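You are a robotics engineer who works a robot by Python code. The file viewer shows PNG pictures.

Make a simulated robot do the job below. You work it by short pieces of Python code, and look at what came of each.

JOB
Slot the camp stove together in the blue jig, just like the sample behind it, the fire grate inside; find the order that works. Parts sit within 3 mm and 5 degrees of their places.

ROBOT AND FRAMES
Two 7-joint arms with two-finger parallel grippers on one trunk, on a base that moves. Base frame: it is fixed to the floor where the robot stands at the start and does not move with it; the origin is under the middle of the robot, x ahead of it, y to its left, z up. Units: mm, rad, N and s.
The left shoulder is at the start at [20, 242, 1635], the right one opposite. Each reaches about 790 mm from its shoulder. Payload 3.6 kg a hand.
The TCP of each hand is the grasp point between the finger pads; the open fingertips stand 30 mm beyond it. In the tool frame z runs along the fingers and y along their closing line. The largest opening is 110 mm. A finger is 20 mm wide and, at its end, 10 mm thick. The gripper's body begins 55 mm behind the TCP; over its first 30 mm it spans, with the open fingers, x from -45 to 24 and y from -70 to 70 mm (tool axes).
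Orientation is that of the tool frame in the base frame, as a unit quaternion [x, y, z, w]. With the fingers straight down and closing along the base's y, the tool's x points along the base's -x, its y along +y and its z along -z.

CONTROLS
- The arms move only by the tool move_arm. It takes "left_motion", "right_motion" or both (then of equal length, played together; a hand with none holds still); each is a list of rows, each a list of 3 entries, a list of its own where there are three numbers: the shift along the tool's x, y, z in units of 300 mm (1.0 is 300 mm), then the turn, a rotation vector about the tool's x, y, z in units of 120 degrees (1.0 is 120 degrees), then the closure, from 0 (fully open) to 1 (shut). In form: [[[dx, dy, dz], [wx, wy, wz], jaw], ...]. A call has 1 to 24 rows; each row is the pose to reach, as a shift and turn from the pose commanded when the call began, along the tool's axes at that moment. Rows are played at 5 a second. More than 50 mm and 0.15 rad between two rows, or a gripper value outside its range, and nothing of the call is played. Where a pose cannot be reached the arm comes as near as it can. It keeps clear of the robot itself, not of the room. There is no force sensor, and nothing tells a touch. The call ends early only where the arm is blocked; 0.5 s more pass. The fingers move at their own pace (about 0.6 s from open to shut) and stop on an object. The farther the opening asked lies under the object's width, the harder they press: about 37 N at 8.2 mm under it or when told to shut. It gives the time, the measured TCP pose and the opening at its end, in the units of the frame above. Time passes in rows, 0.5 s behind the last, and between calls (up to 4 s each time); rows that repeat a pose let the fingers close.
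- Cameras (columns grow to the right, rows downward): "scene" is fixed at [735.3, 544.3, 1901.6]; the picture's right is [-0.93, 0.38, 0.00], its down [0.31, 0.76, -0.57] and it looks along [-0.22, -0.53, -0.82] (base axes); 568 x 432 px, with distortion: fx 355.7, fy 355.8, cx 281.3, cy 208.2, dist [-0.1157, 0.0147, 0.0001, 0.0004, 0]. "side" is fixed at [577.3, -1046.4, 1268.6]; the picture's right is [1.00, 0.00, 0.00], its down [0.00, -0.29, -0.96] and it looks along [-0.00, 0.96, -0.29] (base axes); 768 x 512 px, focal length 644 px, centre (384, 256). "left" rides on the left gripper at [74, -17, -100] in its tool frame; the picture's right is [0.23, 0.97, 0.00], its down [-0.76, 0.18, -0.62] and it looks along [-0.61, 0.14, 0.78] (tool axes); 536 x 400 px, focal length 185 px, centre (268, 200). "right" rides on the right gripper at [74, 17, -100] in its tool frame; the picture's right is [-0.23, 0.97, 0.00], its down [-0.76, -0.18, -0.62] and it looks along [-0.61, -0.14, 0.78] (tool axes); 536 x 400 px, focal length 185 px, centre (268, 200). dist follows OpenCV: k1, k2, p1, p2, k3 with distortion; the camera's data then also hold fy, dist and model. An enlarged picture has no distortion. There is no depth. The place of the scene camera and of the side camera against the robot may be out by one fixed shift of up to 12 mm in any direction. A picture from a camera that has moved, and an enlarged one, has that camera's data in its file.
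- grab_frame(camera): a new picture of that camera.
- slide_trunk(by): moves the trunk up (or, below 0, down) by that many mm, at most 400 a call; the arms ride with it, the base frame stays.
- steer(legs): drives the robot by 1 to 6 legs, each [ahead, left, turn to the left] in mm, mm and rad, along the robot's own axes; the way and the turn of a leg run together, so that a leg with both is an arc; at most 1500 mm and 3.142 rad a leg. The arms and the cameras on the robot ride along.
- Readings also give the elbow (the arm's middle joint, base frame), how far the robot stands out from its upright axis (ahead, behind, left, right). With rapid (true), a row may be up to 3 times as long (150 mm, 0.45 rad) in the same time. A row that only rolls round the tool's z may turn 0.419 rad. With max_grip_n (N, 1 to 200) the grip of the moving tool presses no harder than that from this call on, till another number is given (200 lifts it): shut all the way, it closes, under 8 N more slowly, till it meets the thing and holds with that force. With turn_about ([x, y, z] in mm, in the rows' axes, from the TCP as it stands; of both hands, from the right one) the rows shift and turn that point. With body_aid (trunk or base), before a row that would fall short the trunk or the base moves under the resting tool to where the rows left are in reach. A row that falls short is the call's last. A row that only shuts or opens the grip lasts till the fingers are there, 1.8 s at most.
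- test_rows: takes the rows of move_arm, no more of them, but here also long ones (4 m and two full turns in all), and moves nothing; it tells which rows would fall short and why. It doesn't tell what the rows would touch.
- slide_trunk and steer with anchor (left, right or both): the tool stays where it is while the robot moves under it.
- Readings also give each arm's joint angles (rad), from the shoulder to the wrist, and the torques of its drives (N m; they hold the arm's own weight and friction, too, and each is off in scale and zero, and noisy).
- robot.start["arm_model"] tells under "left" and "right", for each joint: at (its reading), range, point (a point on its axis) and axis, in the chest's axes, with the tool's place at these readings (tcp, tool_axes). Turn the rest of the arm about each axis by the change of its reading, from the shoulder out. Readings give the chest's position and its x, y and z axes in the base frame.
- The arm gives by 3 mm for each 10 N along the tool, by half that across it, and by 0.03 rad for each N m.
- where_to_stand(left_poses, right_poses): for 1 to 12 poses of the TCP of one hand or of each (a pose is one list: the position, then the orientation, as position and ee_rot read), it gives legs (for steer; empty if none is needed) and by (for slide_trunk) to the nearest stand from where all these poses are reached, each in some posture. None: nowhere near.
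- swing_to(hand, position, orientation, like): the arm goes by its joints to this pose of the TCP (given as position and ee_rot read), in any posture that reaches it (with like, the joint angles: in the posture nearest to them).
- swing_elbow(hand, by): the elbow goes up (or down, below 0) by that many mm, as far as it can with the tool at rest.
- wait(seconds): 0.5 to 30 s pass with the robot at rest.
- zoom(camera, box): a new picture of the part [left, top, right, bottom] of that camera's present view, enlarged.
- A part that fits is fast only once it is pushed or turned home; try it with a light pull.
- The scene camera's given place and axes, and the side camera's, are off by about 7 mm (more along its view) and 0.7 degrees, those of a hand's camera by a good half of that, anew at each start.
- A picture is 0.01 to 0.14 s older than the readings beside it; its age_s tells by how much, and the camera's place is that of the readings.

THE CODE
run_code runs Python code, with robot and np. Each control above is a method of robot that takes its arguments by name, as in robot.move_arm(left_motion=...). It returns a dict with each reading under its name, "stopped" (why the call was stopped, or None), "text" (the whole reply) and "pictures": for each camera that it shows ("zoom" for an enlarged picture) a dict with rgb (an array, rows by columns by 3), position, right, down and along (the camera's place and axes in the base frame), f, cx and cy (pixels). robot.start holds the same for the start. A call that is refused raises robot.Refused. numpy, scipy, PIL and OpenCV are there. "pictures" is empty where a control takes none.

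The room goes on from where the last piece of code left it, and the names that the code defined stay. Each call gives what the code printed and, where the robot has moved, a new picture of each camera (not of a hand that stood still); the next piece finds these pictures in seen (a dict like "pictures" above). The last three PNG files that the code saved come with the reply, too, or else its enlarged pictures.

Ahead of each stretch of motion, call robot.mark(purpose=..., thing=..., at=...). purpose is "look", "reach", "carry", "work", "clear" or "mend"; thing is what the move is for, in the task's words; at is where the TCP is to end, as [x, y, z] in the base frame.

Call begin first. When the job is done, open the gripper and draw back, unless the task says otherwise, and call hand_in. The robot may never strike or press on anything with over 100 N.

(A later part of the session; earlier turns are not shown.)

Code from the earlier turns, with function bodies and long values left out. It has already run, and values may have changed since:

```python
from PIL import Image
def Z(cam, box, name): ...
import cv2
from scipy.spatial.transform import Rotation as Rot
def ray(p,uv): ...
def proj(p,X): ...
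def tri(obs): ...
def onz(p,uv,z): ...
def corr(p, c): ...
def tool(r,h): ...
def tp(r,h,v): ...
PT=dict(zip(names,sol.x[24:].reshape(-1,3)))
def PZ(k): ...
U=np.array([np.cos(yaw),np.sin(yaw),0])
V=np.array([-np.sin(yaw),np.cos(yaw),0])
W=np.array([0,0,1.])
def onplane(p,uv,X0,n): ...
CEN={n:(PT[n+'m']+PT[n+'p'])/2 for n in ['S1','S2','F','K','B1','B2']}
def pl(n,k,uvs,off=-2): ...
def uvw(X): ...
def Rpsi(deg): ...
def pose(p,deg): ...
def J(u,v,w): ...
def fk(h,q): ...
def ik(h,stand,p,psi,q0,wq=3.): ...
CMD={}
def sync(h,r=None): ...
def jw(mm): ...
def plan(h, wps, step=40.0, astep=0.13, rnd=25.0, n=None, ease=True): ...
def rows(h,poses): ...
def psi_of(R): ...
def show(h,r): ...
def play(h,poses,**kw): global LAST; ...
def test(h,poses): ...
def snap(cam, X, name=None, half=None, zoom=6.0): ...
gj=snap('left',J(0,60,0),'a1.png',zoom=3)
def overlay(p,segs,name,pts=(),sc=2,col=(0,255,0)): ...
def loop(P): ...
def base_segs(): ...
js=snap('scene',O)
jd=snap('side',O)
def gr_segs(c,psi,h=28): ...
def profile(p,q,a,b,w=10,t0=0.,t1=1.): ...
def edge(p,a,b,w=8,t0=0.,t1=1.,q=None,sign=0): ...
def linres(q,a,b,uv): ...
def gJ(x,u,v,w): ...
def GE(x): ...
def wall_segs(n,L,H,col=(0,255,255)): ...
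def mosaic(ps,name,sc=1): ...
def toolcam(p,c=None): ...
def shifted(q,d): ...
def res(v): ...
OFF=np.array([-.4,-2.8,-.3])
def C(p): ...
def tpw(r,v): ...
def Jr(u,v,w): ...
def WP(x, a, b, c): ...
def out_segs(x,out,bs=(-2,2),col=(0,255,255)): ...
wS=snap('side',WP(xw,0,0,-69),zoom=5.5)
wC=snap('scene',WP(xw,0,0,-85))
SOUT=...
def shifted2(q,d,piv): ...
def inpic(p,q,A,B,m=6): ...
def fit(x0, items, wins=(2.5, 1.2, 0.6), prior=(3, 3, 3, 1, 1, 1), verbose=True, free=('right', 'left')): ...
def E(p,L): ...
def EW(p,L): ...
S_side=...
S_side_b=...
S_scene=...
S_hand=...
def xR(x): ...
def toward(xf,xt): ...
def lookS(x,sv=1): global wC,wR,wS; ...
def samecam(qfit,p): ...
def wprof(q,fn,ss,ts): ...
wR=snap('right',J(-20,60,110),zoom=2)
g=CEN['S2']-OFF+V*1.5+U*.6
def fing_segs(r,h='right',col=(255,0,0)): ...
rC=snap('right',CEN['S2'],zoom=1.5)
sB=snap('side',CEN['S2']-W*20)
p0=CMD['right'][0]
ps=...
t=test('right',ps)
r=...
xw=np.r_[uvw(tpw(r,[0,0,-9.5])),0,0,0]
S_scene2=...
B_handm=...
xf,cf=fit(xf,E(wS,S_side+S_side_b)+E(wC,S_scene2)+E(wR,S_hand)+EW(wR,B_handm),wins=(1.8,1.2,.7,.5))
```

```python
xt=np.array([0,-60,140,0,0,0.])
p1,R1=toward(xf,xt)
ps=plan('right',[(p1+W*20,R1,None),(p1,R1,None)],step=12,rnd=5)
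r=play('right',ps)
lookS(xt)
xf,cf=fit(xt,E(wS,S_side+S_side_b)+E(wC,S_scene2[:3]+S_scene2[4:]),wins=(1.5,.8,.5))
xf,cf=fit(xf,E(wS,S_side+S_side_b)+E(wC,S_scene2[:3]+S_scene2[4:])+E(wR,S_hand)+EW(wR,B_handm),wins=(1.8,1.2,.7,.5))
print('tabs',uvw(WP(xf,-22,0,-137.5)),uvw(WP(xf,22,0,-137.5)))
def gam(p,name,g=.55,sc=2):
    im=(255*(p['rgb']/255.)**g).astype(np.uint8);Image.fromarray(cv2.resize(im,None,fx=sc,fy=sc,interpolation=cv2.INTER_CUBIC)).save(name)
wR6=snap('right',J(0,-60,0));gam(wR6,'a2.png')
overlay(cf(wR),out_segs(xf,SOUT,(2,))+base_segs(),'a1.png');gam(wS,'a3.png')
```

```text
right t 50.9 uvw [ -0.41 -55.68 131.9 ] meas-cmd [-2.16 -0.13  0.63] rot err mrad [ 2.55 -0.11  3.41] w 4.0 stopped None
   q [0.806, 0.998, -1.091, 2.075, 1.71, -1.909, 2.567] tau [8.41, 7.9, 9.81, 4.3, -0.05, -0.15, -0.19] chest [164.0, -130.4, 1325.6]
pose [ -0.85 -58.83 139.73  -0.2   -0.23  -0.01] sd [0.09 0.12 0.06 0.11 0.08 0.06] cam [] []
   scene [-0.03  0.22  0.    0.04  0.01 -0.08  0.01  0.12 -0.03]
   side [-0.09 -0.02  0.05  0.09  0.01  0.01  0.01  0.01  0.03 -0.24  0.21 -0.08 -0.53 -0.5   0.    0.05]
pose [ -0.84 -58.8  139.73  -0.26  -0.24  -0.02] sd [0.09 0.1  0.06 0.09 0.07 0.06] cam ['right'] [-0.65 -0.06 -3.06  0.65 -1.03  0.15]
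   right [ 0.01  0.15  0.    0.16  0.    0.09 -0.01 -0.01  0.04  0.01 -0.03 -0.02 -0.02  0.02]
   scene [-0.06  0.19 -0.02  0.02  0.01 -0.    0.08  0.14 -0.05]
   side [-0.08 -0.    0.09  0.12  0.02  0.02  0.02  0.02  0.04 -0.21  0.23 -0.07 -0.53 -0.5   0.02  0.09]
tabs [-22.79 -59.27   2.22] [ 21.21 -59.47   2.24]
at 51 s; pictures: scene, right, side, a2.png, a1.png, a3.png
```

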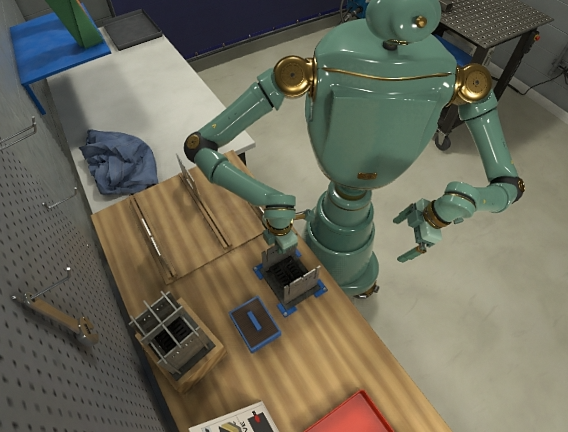

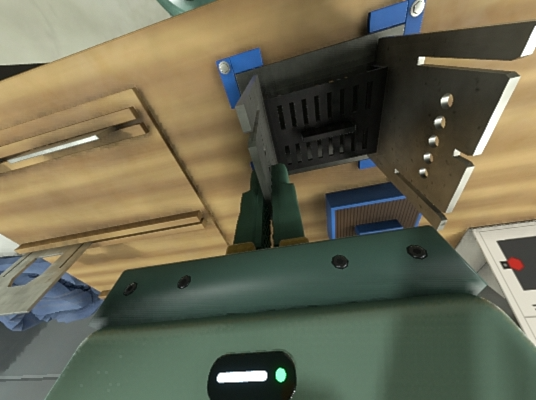

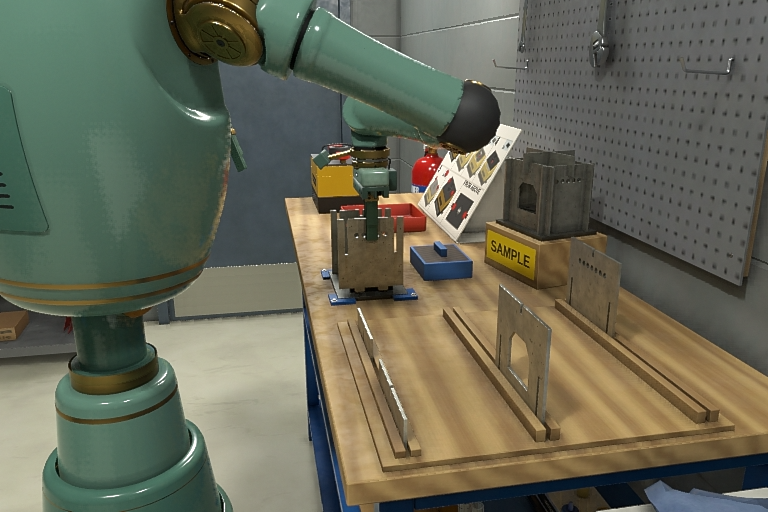

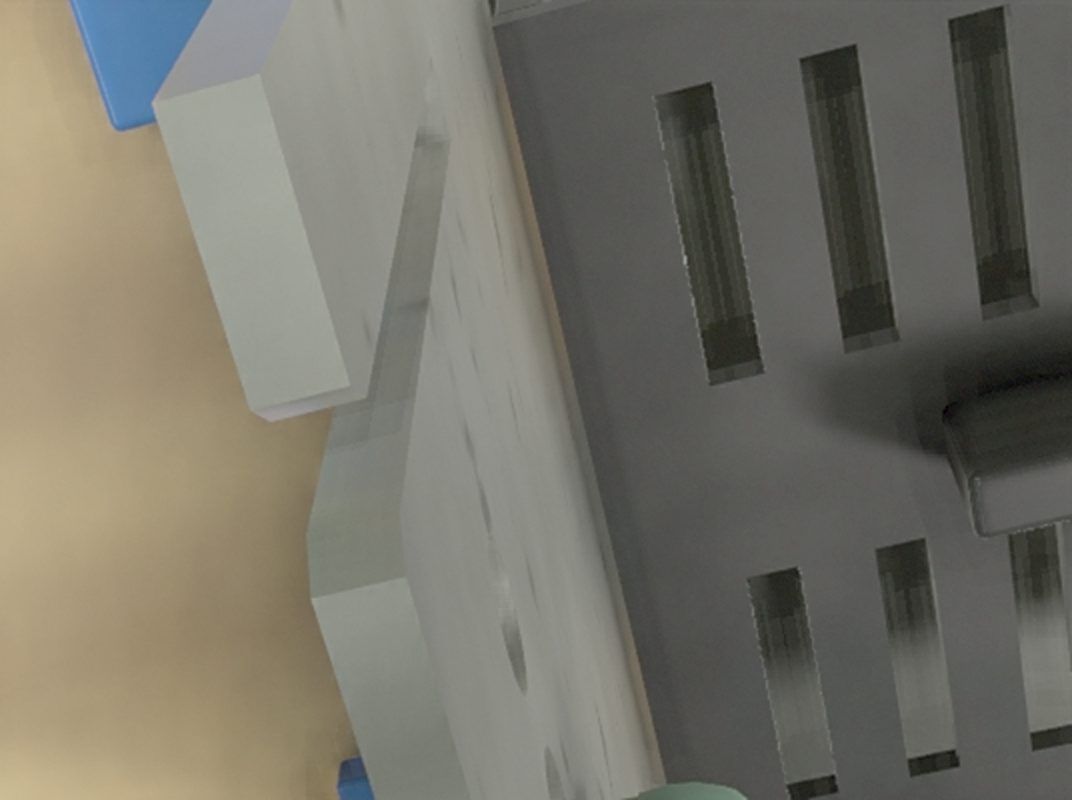

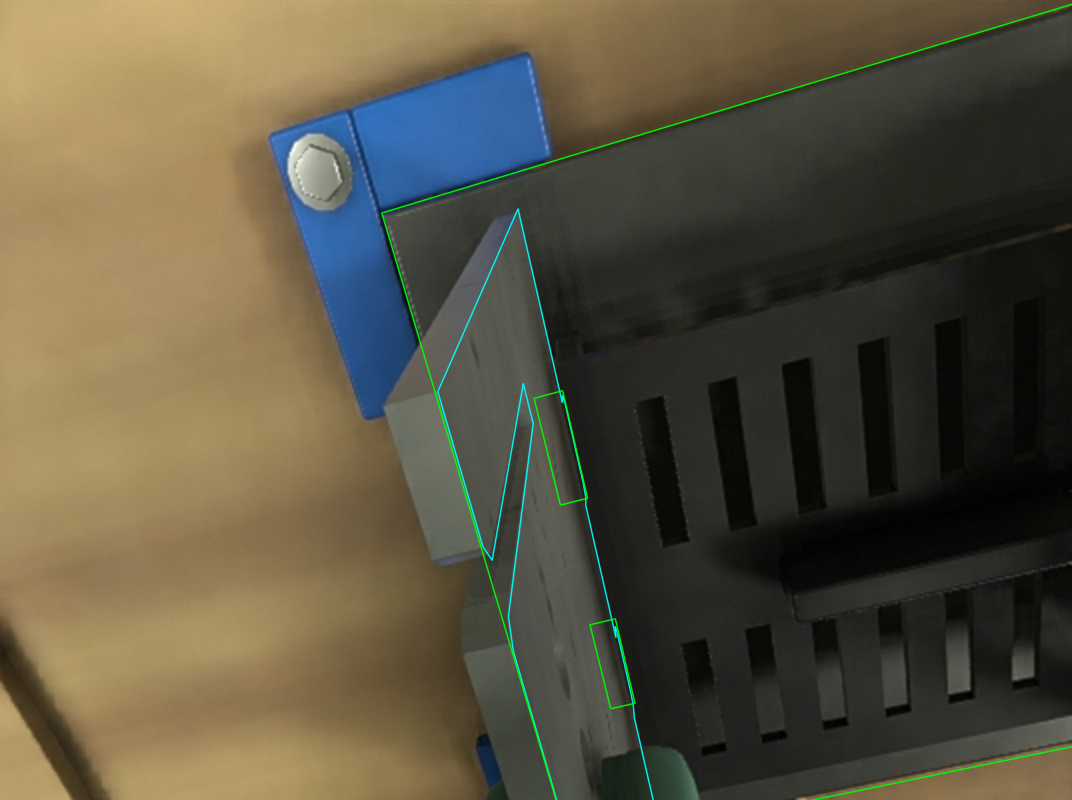

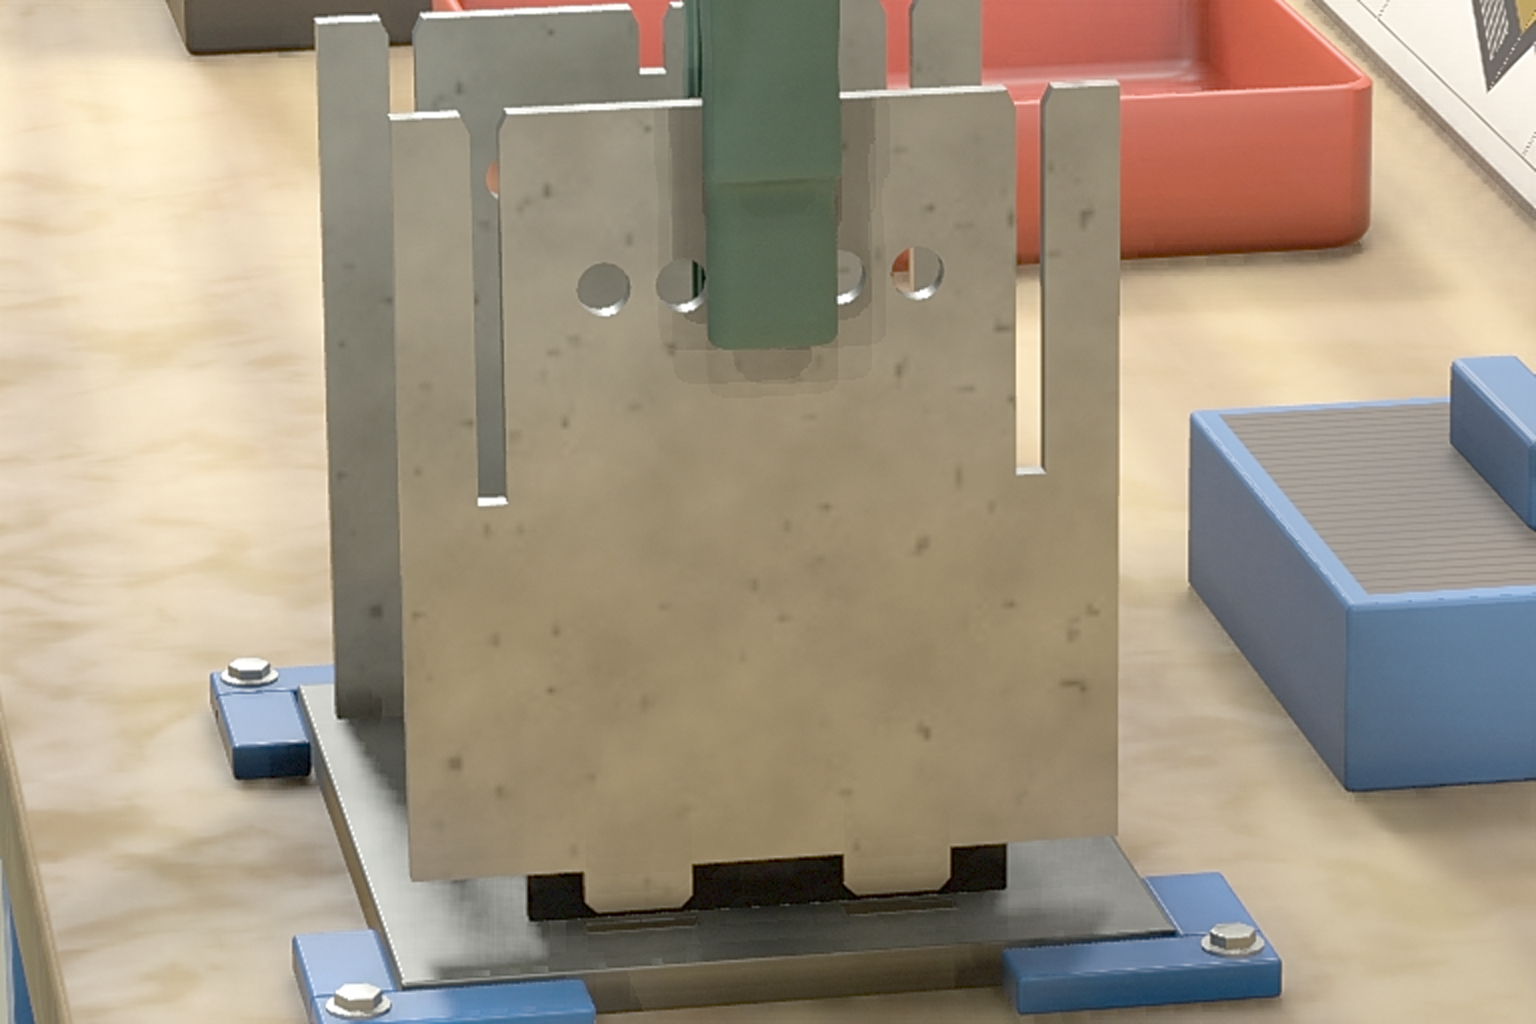

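```python
robot.mark(purpose='work',thing='side wall',at=[float(x) for x in CMD['right'][0]-W*10])
p,R=CMD['right']
pa=p-V*.6+U*.6
ps=[(pa-W*d,R,1.) for d in (.6,2.2,4.8,7.8,10.5,12.5)]
r=play('right',ps)
xt=np.array([0,-60,130,0,0,0.])
lookS(xt)
xf,cf=fit(xt,E(wS,S_side+S_side_b)+E(wC,S_scene2[:3]+S_scene2[4:]),wins=(1.5,.8,.5))
xf,cf=fit(xf,E(wS,S_side+S_side_b)+E(wC,S_scene2[:3]+S_scene2[4:])+E(wR,S_hand)+EW(wR,B_handm),wins=(1.8,1.2,.7,.5))
print('tabs',uvw(WP(xf,-22,0,-137.5)),uvw(WP(xf,22,0,-137.5)))
gam(wS,'a3.png',sc=1)
```

```text
right t 52.3 uvw [  1.2  -56.29 128.1 ] meas-cmd [-1.15 -0.14  9.33] rot err mrad [4.54 0.07 1.42] w 4.0 stopped None
   q [0.801, 0.993, -1.089, 2.059, 1.703, -1.902, 2.552] tau [2.99, 5.38, 3.03, 1.12, -0.19, 0.47, -0.16] chest [163.0, -131.7, 1325.9]
pose [  0.09 -58.69 128.88  -0.26  -0.67   0.03] sd [0.16 0.63 0.17 0.19 0.38 0.1 ] cam [] []
   scene [ 0.1  -0.01 -0.  ]
   side [ 0.51 -0.01  0.12  0.03 -0.02 -0.24  0.1  -0.13 -0.02  0.02 -0.48  0.02]
pose [  0.11 -58.79 129.01  -0.21  -0.8    0.07] sd [0.14 0.51 0.12 0.17 0.27 0.08] cam ['right'] [-0.06  0.53 -8.73 -6.49 -8.51  1.63]
   right [ 0.06  0.33  0.3   0.02  0.18 -0.04  0.01  0.01  0.04 -0.   -0.01 -0.43 -0.06]
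   scene [-0.12  0.04 -0.22 -0.06]
   side [-0.16 -0.01  0.13  0.05  0.01 -0.22  0.11 -0.11 -0.    0.02 -0.46  0.03]
tabs [-22.06 -60.62  -8.45] [ 21.94 -60.78  -8.5 ]
at 52 s; pictures: scene, right, side, a3.png
```

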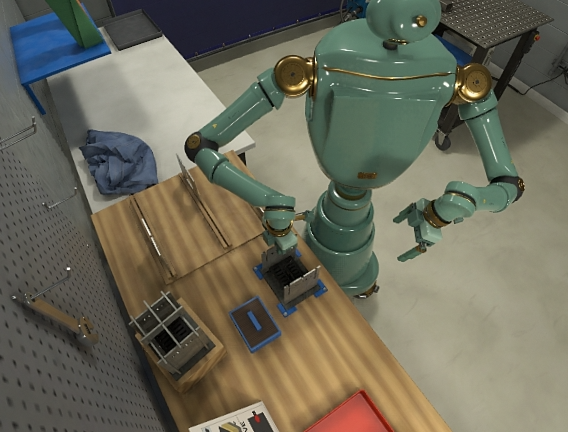

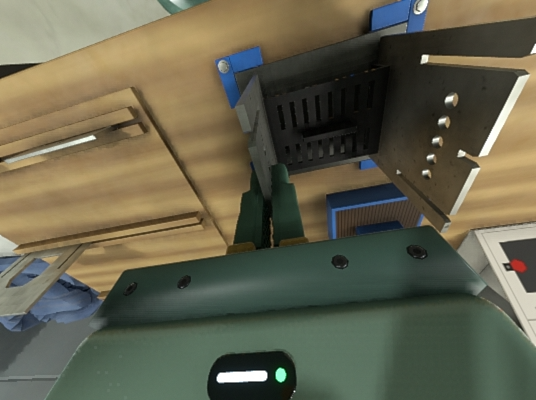

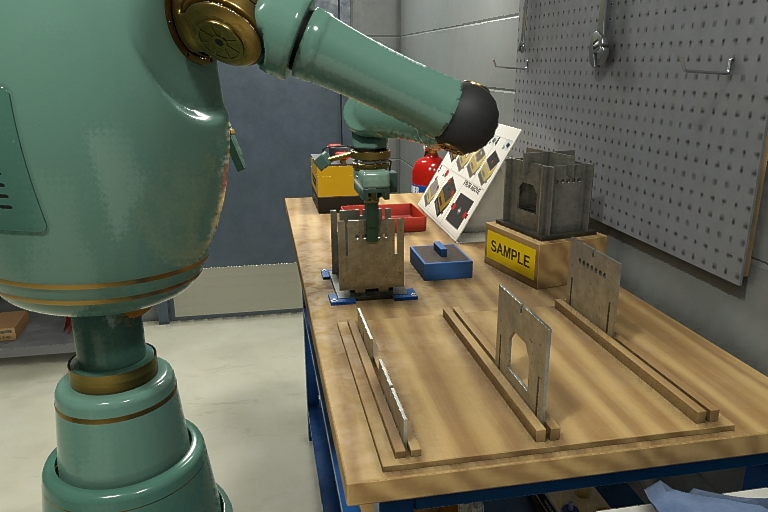

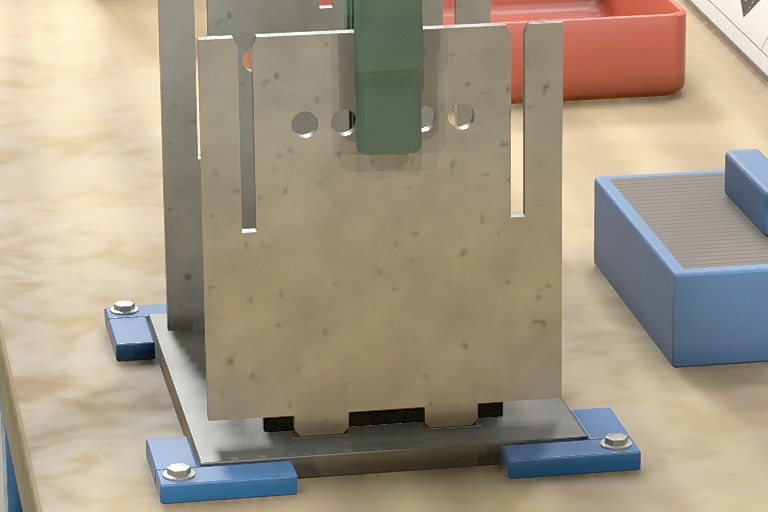

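```python
x0=np.array([0,-59.5,137,0,0,0.])
xf,cf=fit(x0,E(wS,S_side+S_side_b)+E(wC,S_scene2[:3]+S_scene2[4:]),wins=(1.5,.8,.5))
xf,cf=fit(xf,E(wS,S_side+S_side_b)+E(wC,S_scene2[:3]+S_scene2[4:])+E(wR,S_hand)+EW(wR,B_handm),wins=(1.8,1.2,.7,.5))
print('tabs',uvw(WP(xf,-22,0,-137.5)),uvw(WP(xf,22,0,-137.5)))
w6=snap('side',J(0,-60,0))
im=(255*(w6['rgb']/255.)**.5).astype(np.uint8)[206:306,254:514];Image.fromarray(cv2.resize(im,None,fx=5,fy=5,interpolation=cv2.INTER_CUBIC)).save('a1.png')
overlay(cf(wR),out_segs(xf,SOUT,(2,))+base_segs(),'a2.png')
overlay(wC,out_segs(xf,SOUT,(2,))+base_segs(),'a3.png')
```

```text
pose [  0.17 -58.67 136.72  -0.22  -0.4    0.03] sd [0.09 0.1  0.06 0.1  0.08 0.06] cam [] []
   scene [-0.    0.24 -0.01  0.02 -0.01 -0.04  0.    0.22 -0.01]
   side [-0.08 -0.    0.18  0.03  0.01  0.02  0.01  0.01  0.05 -0.2   0.14 -0.07 -0.47 -0.5   0.05 -0.01]
pose [  0.16 -58.65 136.72  -0.29  -0.37   0.02] sd [0.09 0.1  0.06 0.09 0.08 0.06] cam ['right'] [ 0.4   0.21 -0.82  0.29 -3.52  0.35]
   right [-0.    0.14  0.01  0.15 -0.02  0.11 -0.02  0.01  0.01  0.02 -0.04 -0.01 -0.01  0.03]
   scene [-0.02  0.22 -0.01 -0.03 -0.03  0.04  0.13  0.28 -0.02]
   side [-0.08  0.    0.18  0.05  0.01  0.03  0.01  0.02  0.04 -0.19  0.14 -0.51 -0.49 -0.49  0.07  0.01]
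tabs [-21.88 -59.44  -0.77] [ 22.12 -59.66  -0.78]
at 52 s; pictures: a1.png, a2.png, a3.png
```

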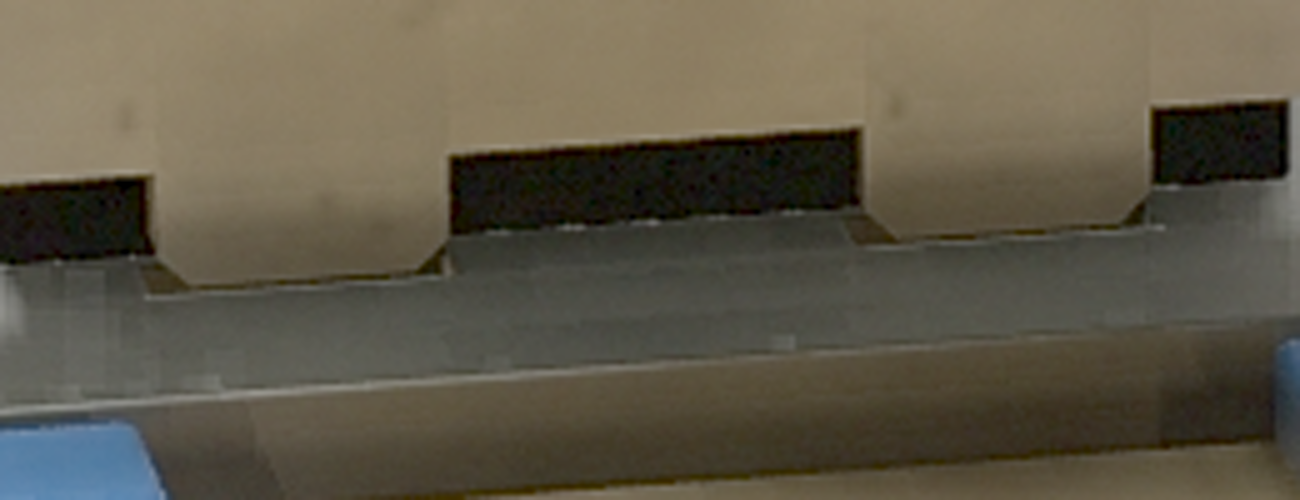

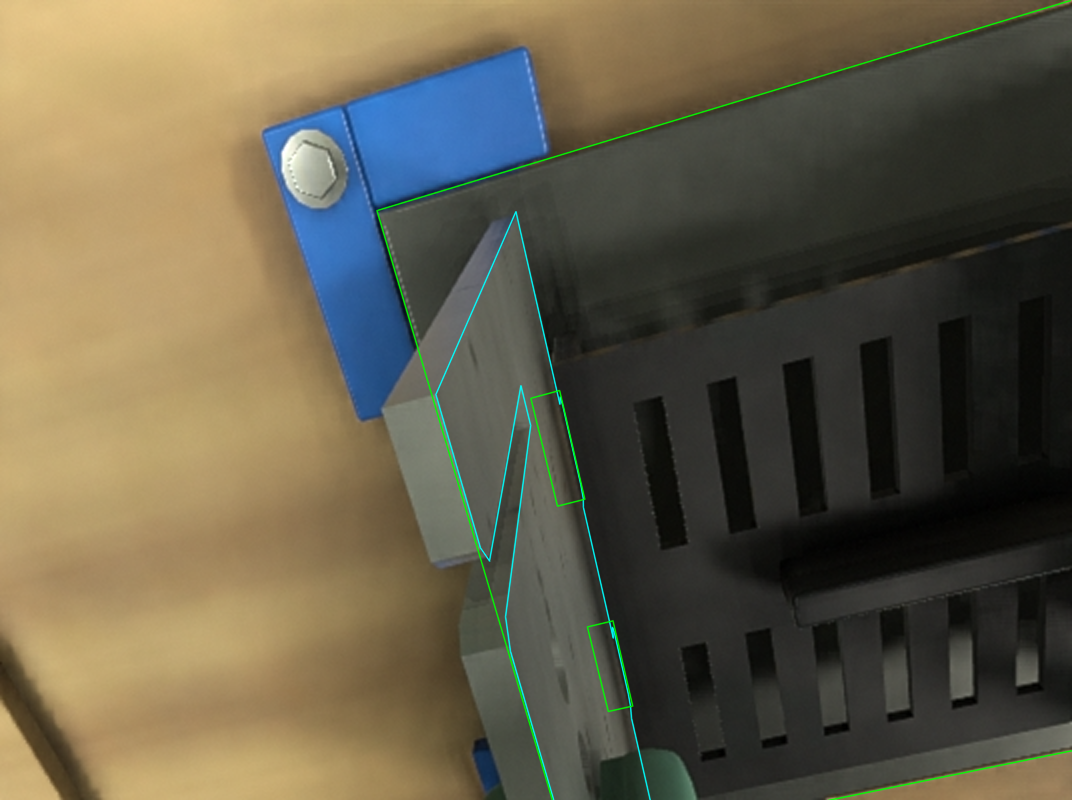

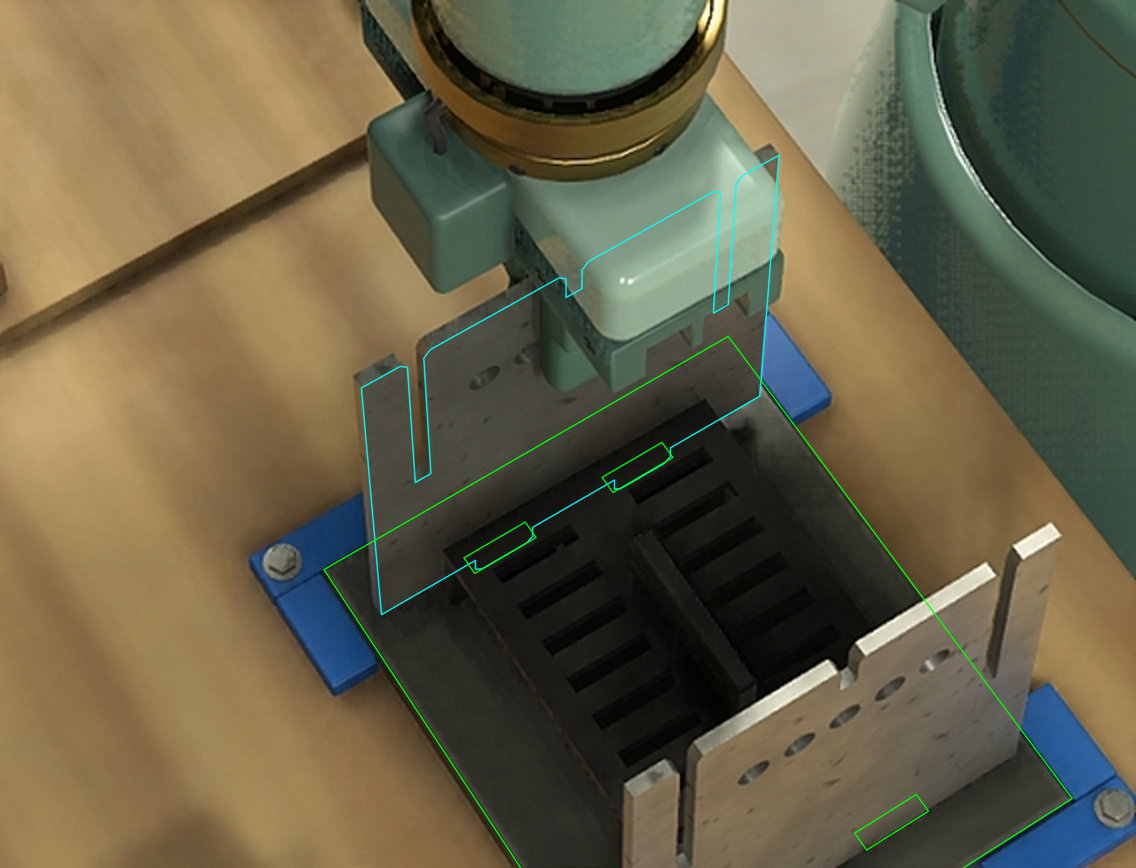

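```python
robot.mark(purpose='mend',thing='side wall',at=[float(x) for x in CMD['right'][0]+W*10.5])
p,R=CMD['right']
# free pose before the press was: tabs v=-59.37, lean -0.24, yaw -0.26, at command pa+(0.6 v)
CMD_keep=CMD['right']
CMD['right']=(pa,R)
p1,R1=toward(np.array([0,-59.1,139.7,-.27,-.27,0]),np.array([0,-60.15,138.9,0,0,0]))
CMD['right']=CMD_keep
print(uvw(p1)-uvw(pa))
ps=[(p+W*5,R,1.),(p+W*10.5,R,1.),(p1+W*.3,R1,1.),(p1,R1,1.)]
r=play('right',ps)
def measS2(x0):
    global xf,cf
    lookS(x0)
    xf,cf=fit(x0,E(wS,S_side+S_side_b)+E(wC,S_scene2[:3]+S_scene2[4:]),wins=(1.5,.8,.5),verbose=False)
    xf,cf=fit(xf,E(wS,S_side+S_side_b)+E(wC,S_scene2[:3]+S_scene2[4:])+E(wR,S_hand)+EW(wR,B_handm),wins=(1.8,1.2,.7,.5))
    print('tabs',uvw(WP(xf,-22,0,-137.5)),uvw(WP(xf,22,0,-137.5)))
    w6=snap('side',J(0,-60,0))
    im=(255*(w6['rgb']/255.)**.5).astype(np.uint8)[206:306,254:514];Image.fromarray(cv2.resize(im,None,fx=5,fy=5,interpolation=cv2.INTER_CUBIC)).save('a1.png')
measS2(np.array([0,-60,139,0,0,0.]))
```

```text
[-0.  -1.  -0.8]
right t 53.2 uvw [  1.48 -56.96 130.8 ] meas-cmd [-0.87  0.2   0.32] rot err mrad [-0.31 -4.83 -0.04] w 4.0 stopped None
   q [0.801, 1.007, -1.089, 2.082, 1.695, -1.897, 2.553] tau [7.96, 7.33, 9.62, 4.44, -0.08, -0.13, -0.19] chest [165.2, -130.9, 1325.0]
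pose [ -0.01 -60.35 139.04   0.13   0.18  -0.35] sd [0.1  0.09 0.06 0.08 0.07 0.06] cam ['right'] [-1.21  0.27 -1.63  1.21 -2.95 -0.15]
   right [ 0.    0.1  -0.01  0.08  0.03  0.03 -0.   -0.01  0.04 -0.   -0.04 -0.01 -0.03  0.03]
   scene [-0.02  0.17 -0.02  0.01 -0.01 -0.01  0.02  0.09  0.24 -0.02]
   side [-0.06  0.03  0.2   0.15  0.01  0.03  0.01  0.01  0.06 -0.17  0.2  -0.51 -0.51 -0.51  0.04  0.  ]
tabs [-21.17 -59.97   1.41] [ 22.83 -59.88   1.68]
at 53 s; pictures: scene, side, a1.png
```

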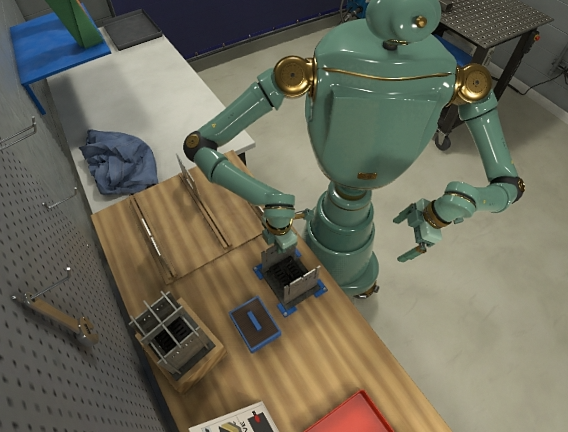

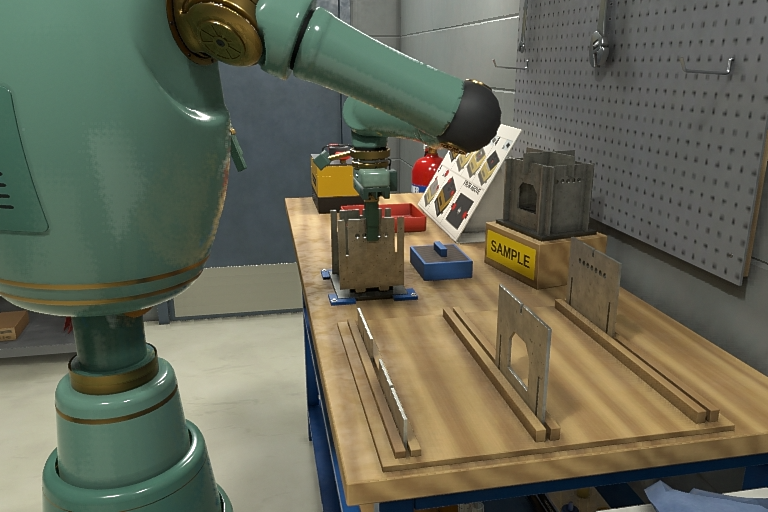

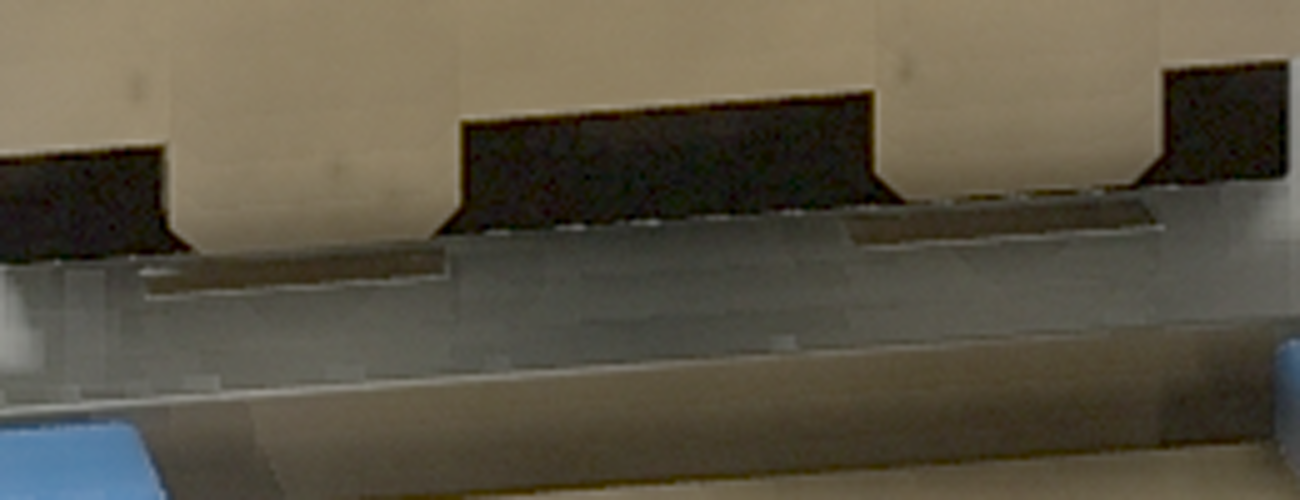

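```python
robot.mark(purpose='work',thing='side wall',at=[float(x) for x in CMD['right'][0]-W*9])
p,R=CMD['right']
pa=p-V*.3-U*.6
r=play('right',[(pa-W*d,R,1.) for d in (.4,1.4,3,5.5)])
measS2(np.array([0,-60,134,0,0,0.]))
```

```text
right t 54.5 uvw [ -1.1  -57.18 128.7 ] meas-cmd [-2.85  0.28  3.72] rot err mrad [ 1.29 -0.65 -2.03] w 4.0 stopped None
   q [0.796, 1.005, -1.089, 2.073, 1.695, -1.89, 2.543] tau [6.88, 6.85, 7.57, 2.7, -0.59, -0.43, -0.13] chest [164.9, -131.1, 1325.2]
pose [ -0.58 -62.42 133.44   0.26   0.13   0.02] sd [0.13 0.13 0.15 0.11 0.09 0.1 ] cam ['right'] [-0.01 -0.38 -0.12 -7.34  1.68  0.37]
   right [ 0.01 -0.07 -0.02  0.03 -0.2   0.02  0.03  0.02 -0.51  0.56]
   scene [-0.26 -0.04  0.04  0.05  0.02 -0.01  0.11 -0.32 -0.31]
   side [ 0.39 -0.18  0.06 -0.02 -0.17 -0.32  0.01 -0.3  -0.03  0.15 -0.05  0.04]
tabs [-22.63 -62.2   -4.05] [ 21.37 -61.99  -4.07]
at 54 s; pictures: scene, side, a1.png
```

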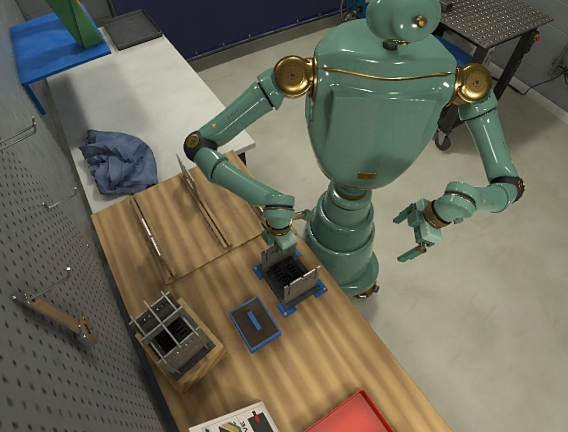

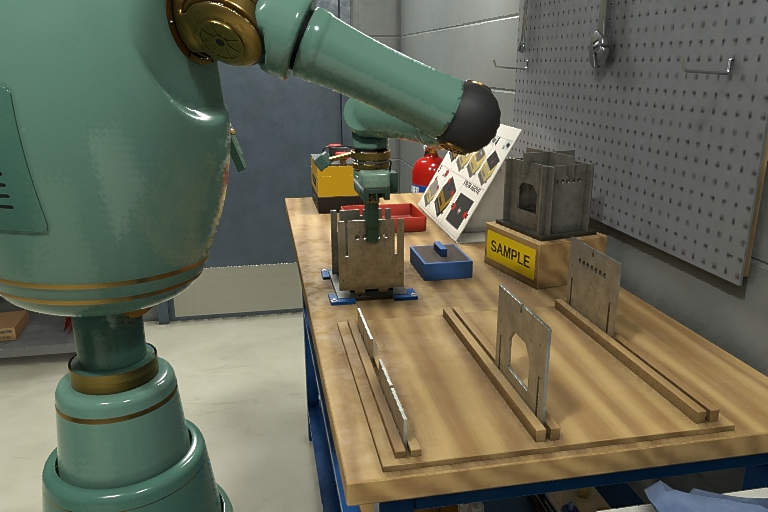

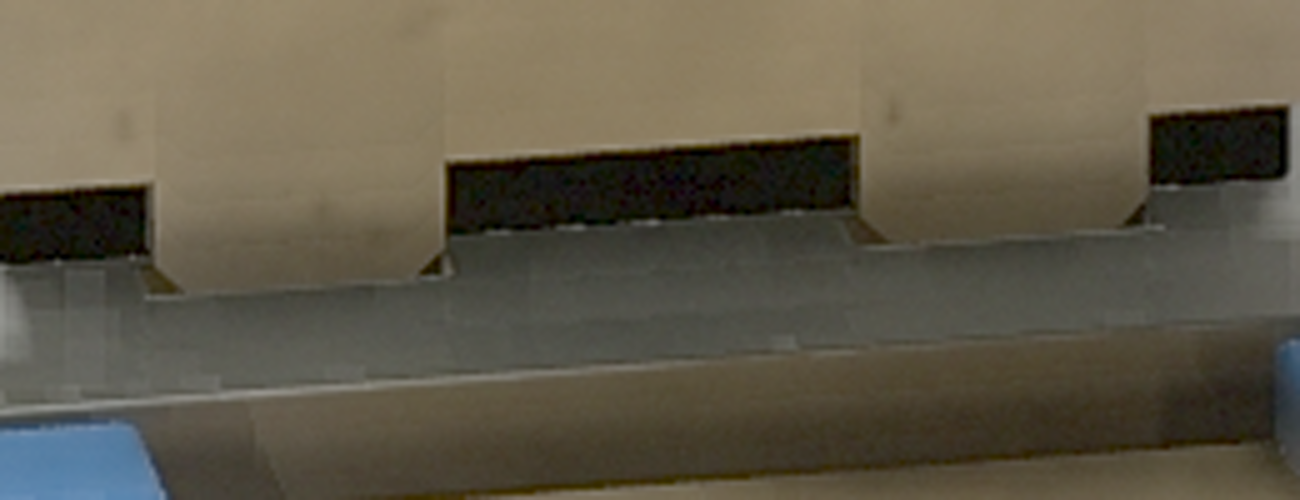

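```python
measS2(np.array([-.3,-60.3,136.6,0,0,0.]))
overlay(cf(wR),out_segs(xf,SOUT,(2,))+base_segs(),'a2.png')
print([uvw(PT['sl%d'%i]) for i in range(4)])
ss=np.arange(-4.4,4.5,.4);print(ss)
for a in(-22,22):
    for b in (-60,60):
        print(a,b,wprof(C(jd),lambda s_,t:J(a+t,b+s_,0),ss,np.arange(-5,5,.5)).round())
print(wprof(C(gj),lambda s_,t:J(-22+t,60+s_,0),ss,np.arange(-5,5,.5)).round())
im=js['rgb'];c_=proj(C(js),J(0,-60,0))[0].astype(int)
Image.fromarray(cv2.resize(im[c_[1]-45:c_[1]+45,c_[0]-70:c_[0]+70],None,fx=7,fy=7,interpolation=cv2.INTER_CUBIC)).save('a3.png')
```

```text
pose [ -0.12 -60.87 136.7    0.24   0.05   0.06] sd [0.1  0.09 0.06 0.08 0.08 0.07] cam ['right'] [-0.68 -0.72 -3.41 -1.56 -0.3  -0.53]
   right [ 0.    0.1  -0.03  0.09  0.05 -0.03 -0.01 -0.02  0.06  0.01 -0.03 -0.   -0.02  0.01]
   scene [-0.    0.21  0.03 -0.   -0.01 -0.04 -0.01  0.14  0.24 -0.01]
   side [-0.06  0.06  0.2   0.04 -0.01  0.05 -0.01  0.03  0.06 -0.18  0.17 -0.51 -0.5  -0.49 -0.39  0.14]
tabs [-22.26 -60.84  -0.78] [ 21.74 -60.66  -0.82]
[array([-22.03, -59.85,   0.02]), array([ 22.14, -60.02,  -0.  ]), array([21.94, 59.96, -0.01]), array([-22.05,  59.91,  -0.01])]
[-4.4 -4.  -3.6 -3.2 -2.8 -2.4 -2.  -1.6 -1.2 -0.8 -0.4  0.   0.4  0.8  1.2  1.6  2.   2.4  2.8  3.2  3.6  4.   4.4]
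-22 -60 [115. 116. 117. 118. 117. 105.  79.  49.  30.  26.  26.  26.  29.  38.  60.  91. 114. 115. 109. 116. 129. 135. 135.]
-22 60 [160. 162. 165. 166. 161. 143. 111.  76.  47.  32.  26.  27.  35.  49.  71.  97. 114. 121. 131. 149. 167. 175. 175.]
22 -60 [100. 101. 103. 107. 111.  98.  70.  43.  28.  23.  24.  25.  29.  41.  64.  94. 110. 105.  96.  99. 103. 103. 102.]
22 60 [138. 140. 142. 144. 141. 124.  93.  61.  38.  27.  24.  28.  37.  53.  77. 100. 114. 117. 123. 132. 138. 137. 133.]
[162. 161. 162. 162. 162. 167. 145. 116. 180.  77.  30.  35.  35.  35.  33.  28.  24.  20.  19.  16.  61.  83. 166.]
at 54 s; pictures: a1.png, a2.png, a3.png
```

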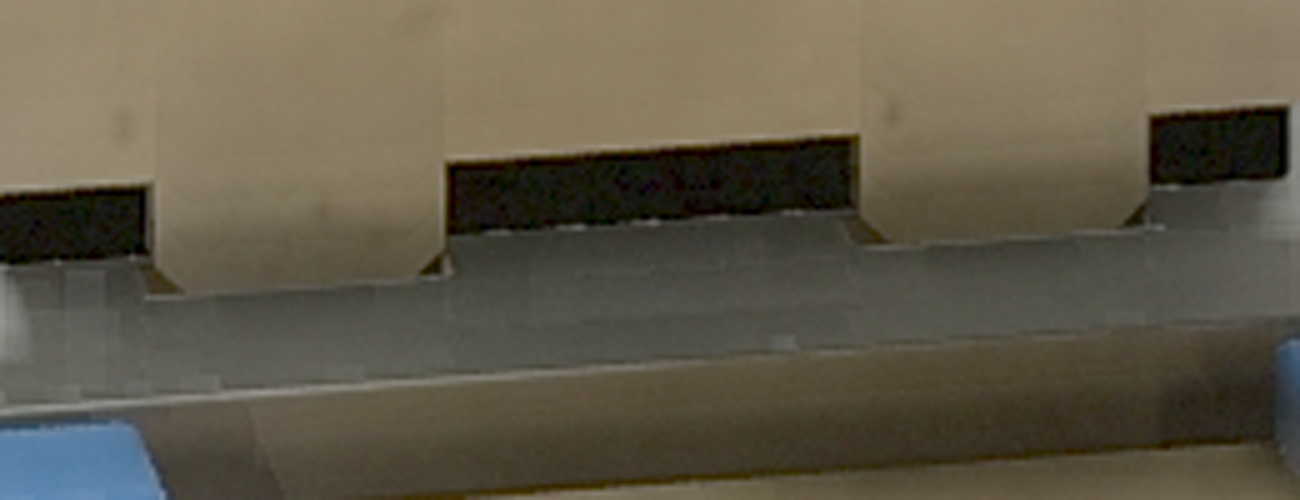

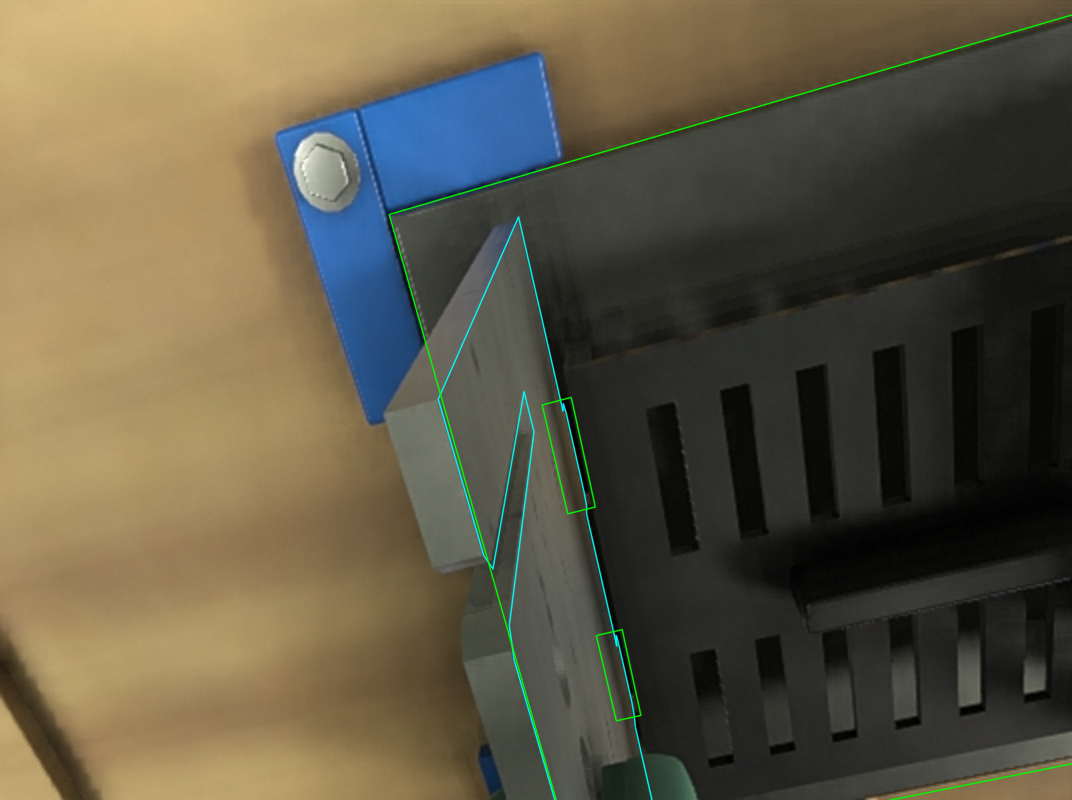

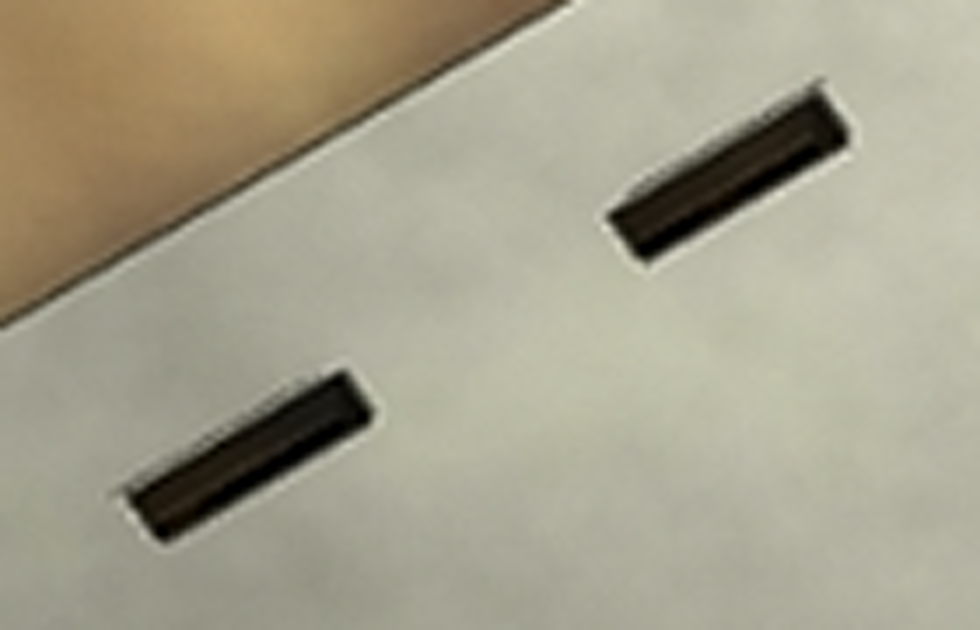

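```python
robot.mark(purpose='work',thing='side wall',at=[float(x) for x in CMD['right'][0]-W*4])
p,R=CMD['right']
R1=Rot.from_euler('z',-.2,degrees=True)*R
pa=p+W*1.5
r=play('right',[(pa,R1,1.)]+[(pa+V*d,R1,1.) for d in (.4,.8,1.2,1.6)])
measS2(np.array([0,-60.2,135.5,0,0,0.]))
```

```text
right t 55.8 uvw [ -0.55 -57.49 126.8 ] meas-cmd [-2.3  -1.63  0.32] rot err mrad [ 3.46 -2.45 -3.54] w 4.0 stopped None
   q [0.798, 1.0, -1.093, 2.07, 1.693, -1.892, 2.545] tau [8.81, 6.52, 9.67, 3.79, 0.05, -0.21, -0.16] chest [165.4, -131.0, 1325.0]
pose [ -0.21 -59.78 135.67   0.12  -0.08  -0.  ] sd [0.09 0.09 0.06 0.08 0.07 0.06] cam ['right'] [ 0.1   1.09 -2.33  0.98 -1.45  0.84]
   right [ 0.01  0.14 -0.01  0.13 -0.    0.06 -0.01 -0.01  0.04 -0.   -0.06  0.02 -0.04  0.04]
   scene [-0.07  0.1   0.01 -0.   -0.02 -0.03  0.06  0.1   0.1  -0.08]
   side [ 0.46 -0.    0.01  0.1   0.01  0.03  0.01  0.02  0.01 -0.2   0.22 -0.12 -0.49 -0.51  0.05  0.01]
tabs [-22.21 -60.    -1.83] [ 21.79 -59.91  -1.83]
at 56 s; pictures: scene, side, a1.png
```

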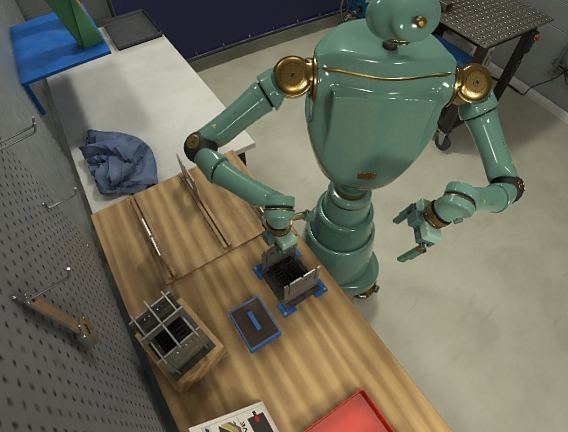

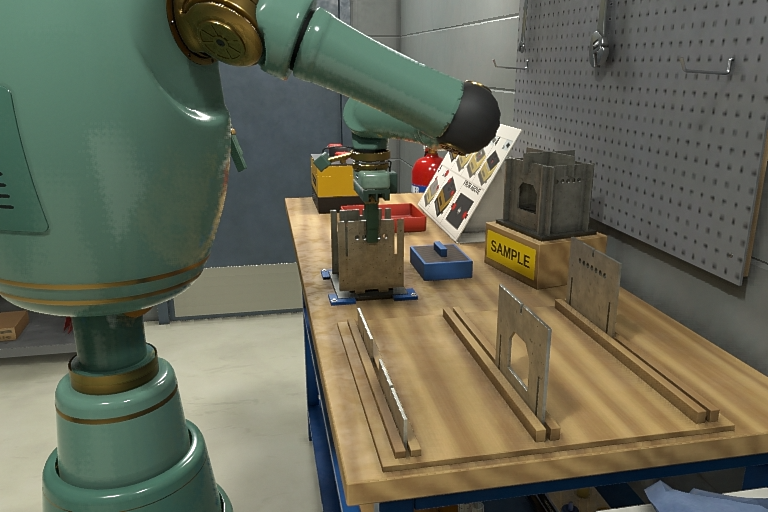

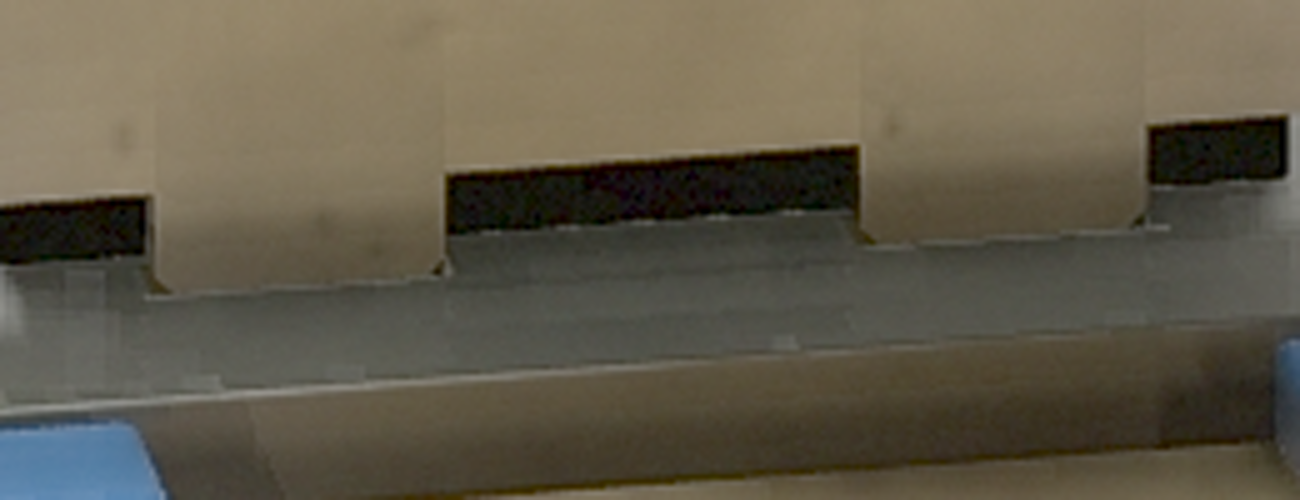

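```python
p,R=CMD['right']
r=play('right',[(p-W*1.5,R,1.)]+[(p-V*.4-W*d,R,1.) for d in (4,6.5,9)])
measS2(np.array([0,-60.,130,0,0,0.]))
```

```text
right t 56.7 uvw [  0.19 -57.32 120.2 ] meas-cmd [-1.56 -1.07  2.72] rot err mrad [ 3.27 -0.46 -3.54] w 4.0 stopped None
   q [0.782, 0.997, -1.093, 2.059, 1.67, -1.873, 2.529] tau [7.44, 6.62, 8.69, 3.55, 0.08, 0.22, -0.21] chest [165.0, -131.1, 1325.2]
pose [ -0.26 -59.49 130.2    0.14  -0.03   0.02] sd [0.11 0.11 0.06 0.09 0.07 0.07] cam ['right'] [-0.45 -0.67 -0.6  -1.83 -4.98  0.15]
   right [-0.01  0.08  0.01  0.08  0.04  0.02 -0.01  0.01  0.01  0.02 -0.04  0.   -0.03 -0.02]
   scene [ 0.01  0.33 -0.05 -0.04 -0.03 -0.02  0.2  -0.07  0.4   0.15]
   side [ 0.43  0.05  0.12 -0.01 -0.06 -0.01 -0.05 -0.01  0.05 -0.25  0.11 -0.5   0.07  0.11 -0.03  0.12]
tabs [-22.3  -59.62  -7.3 ] [ 21.7  -59.51  -7.31]
at 57 s; pictures: scene, right, side, a1.png
```

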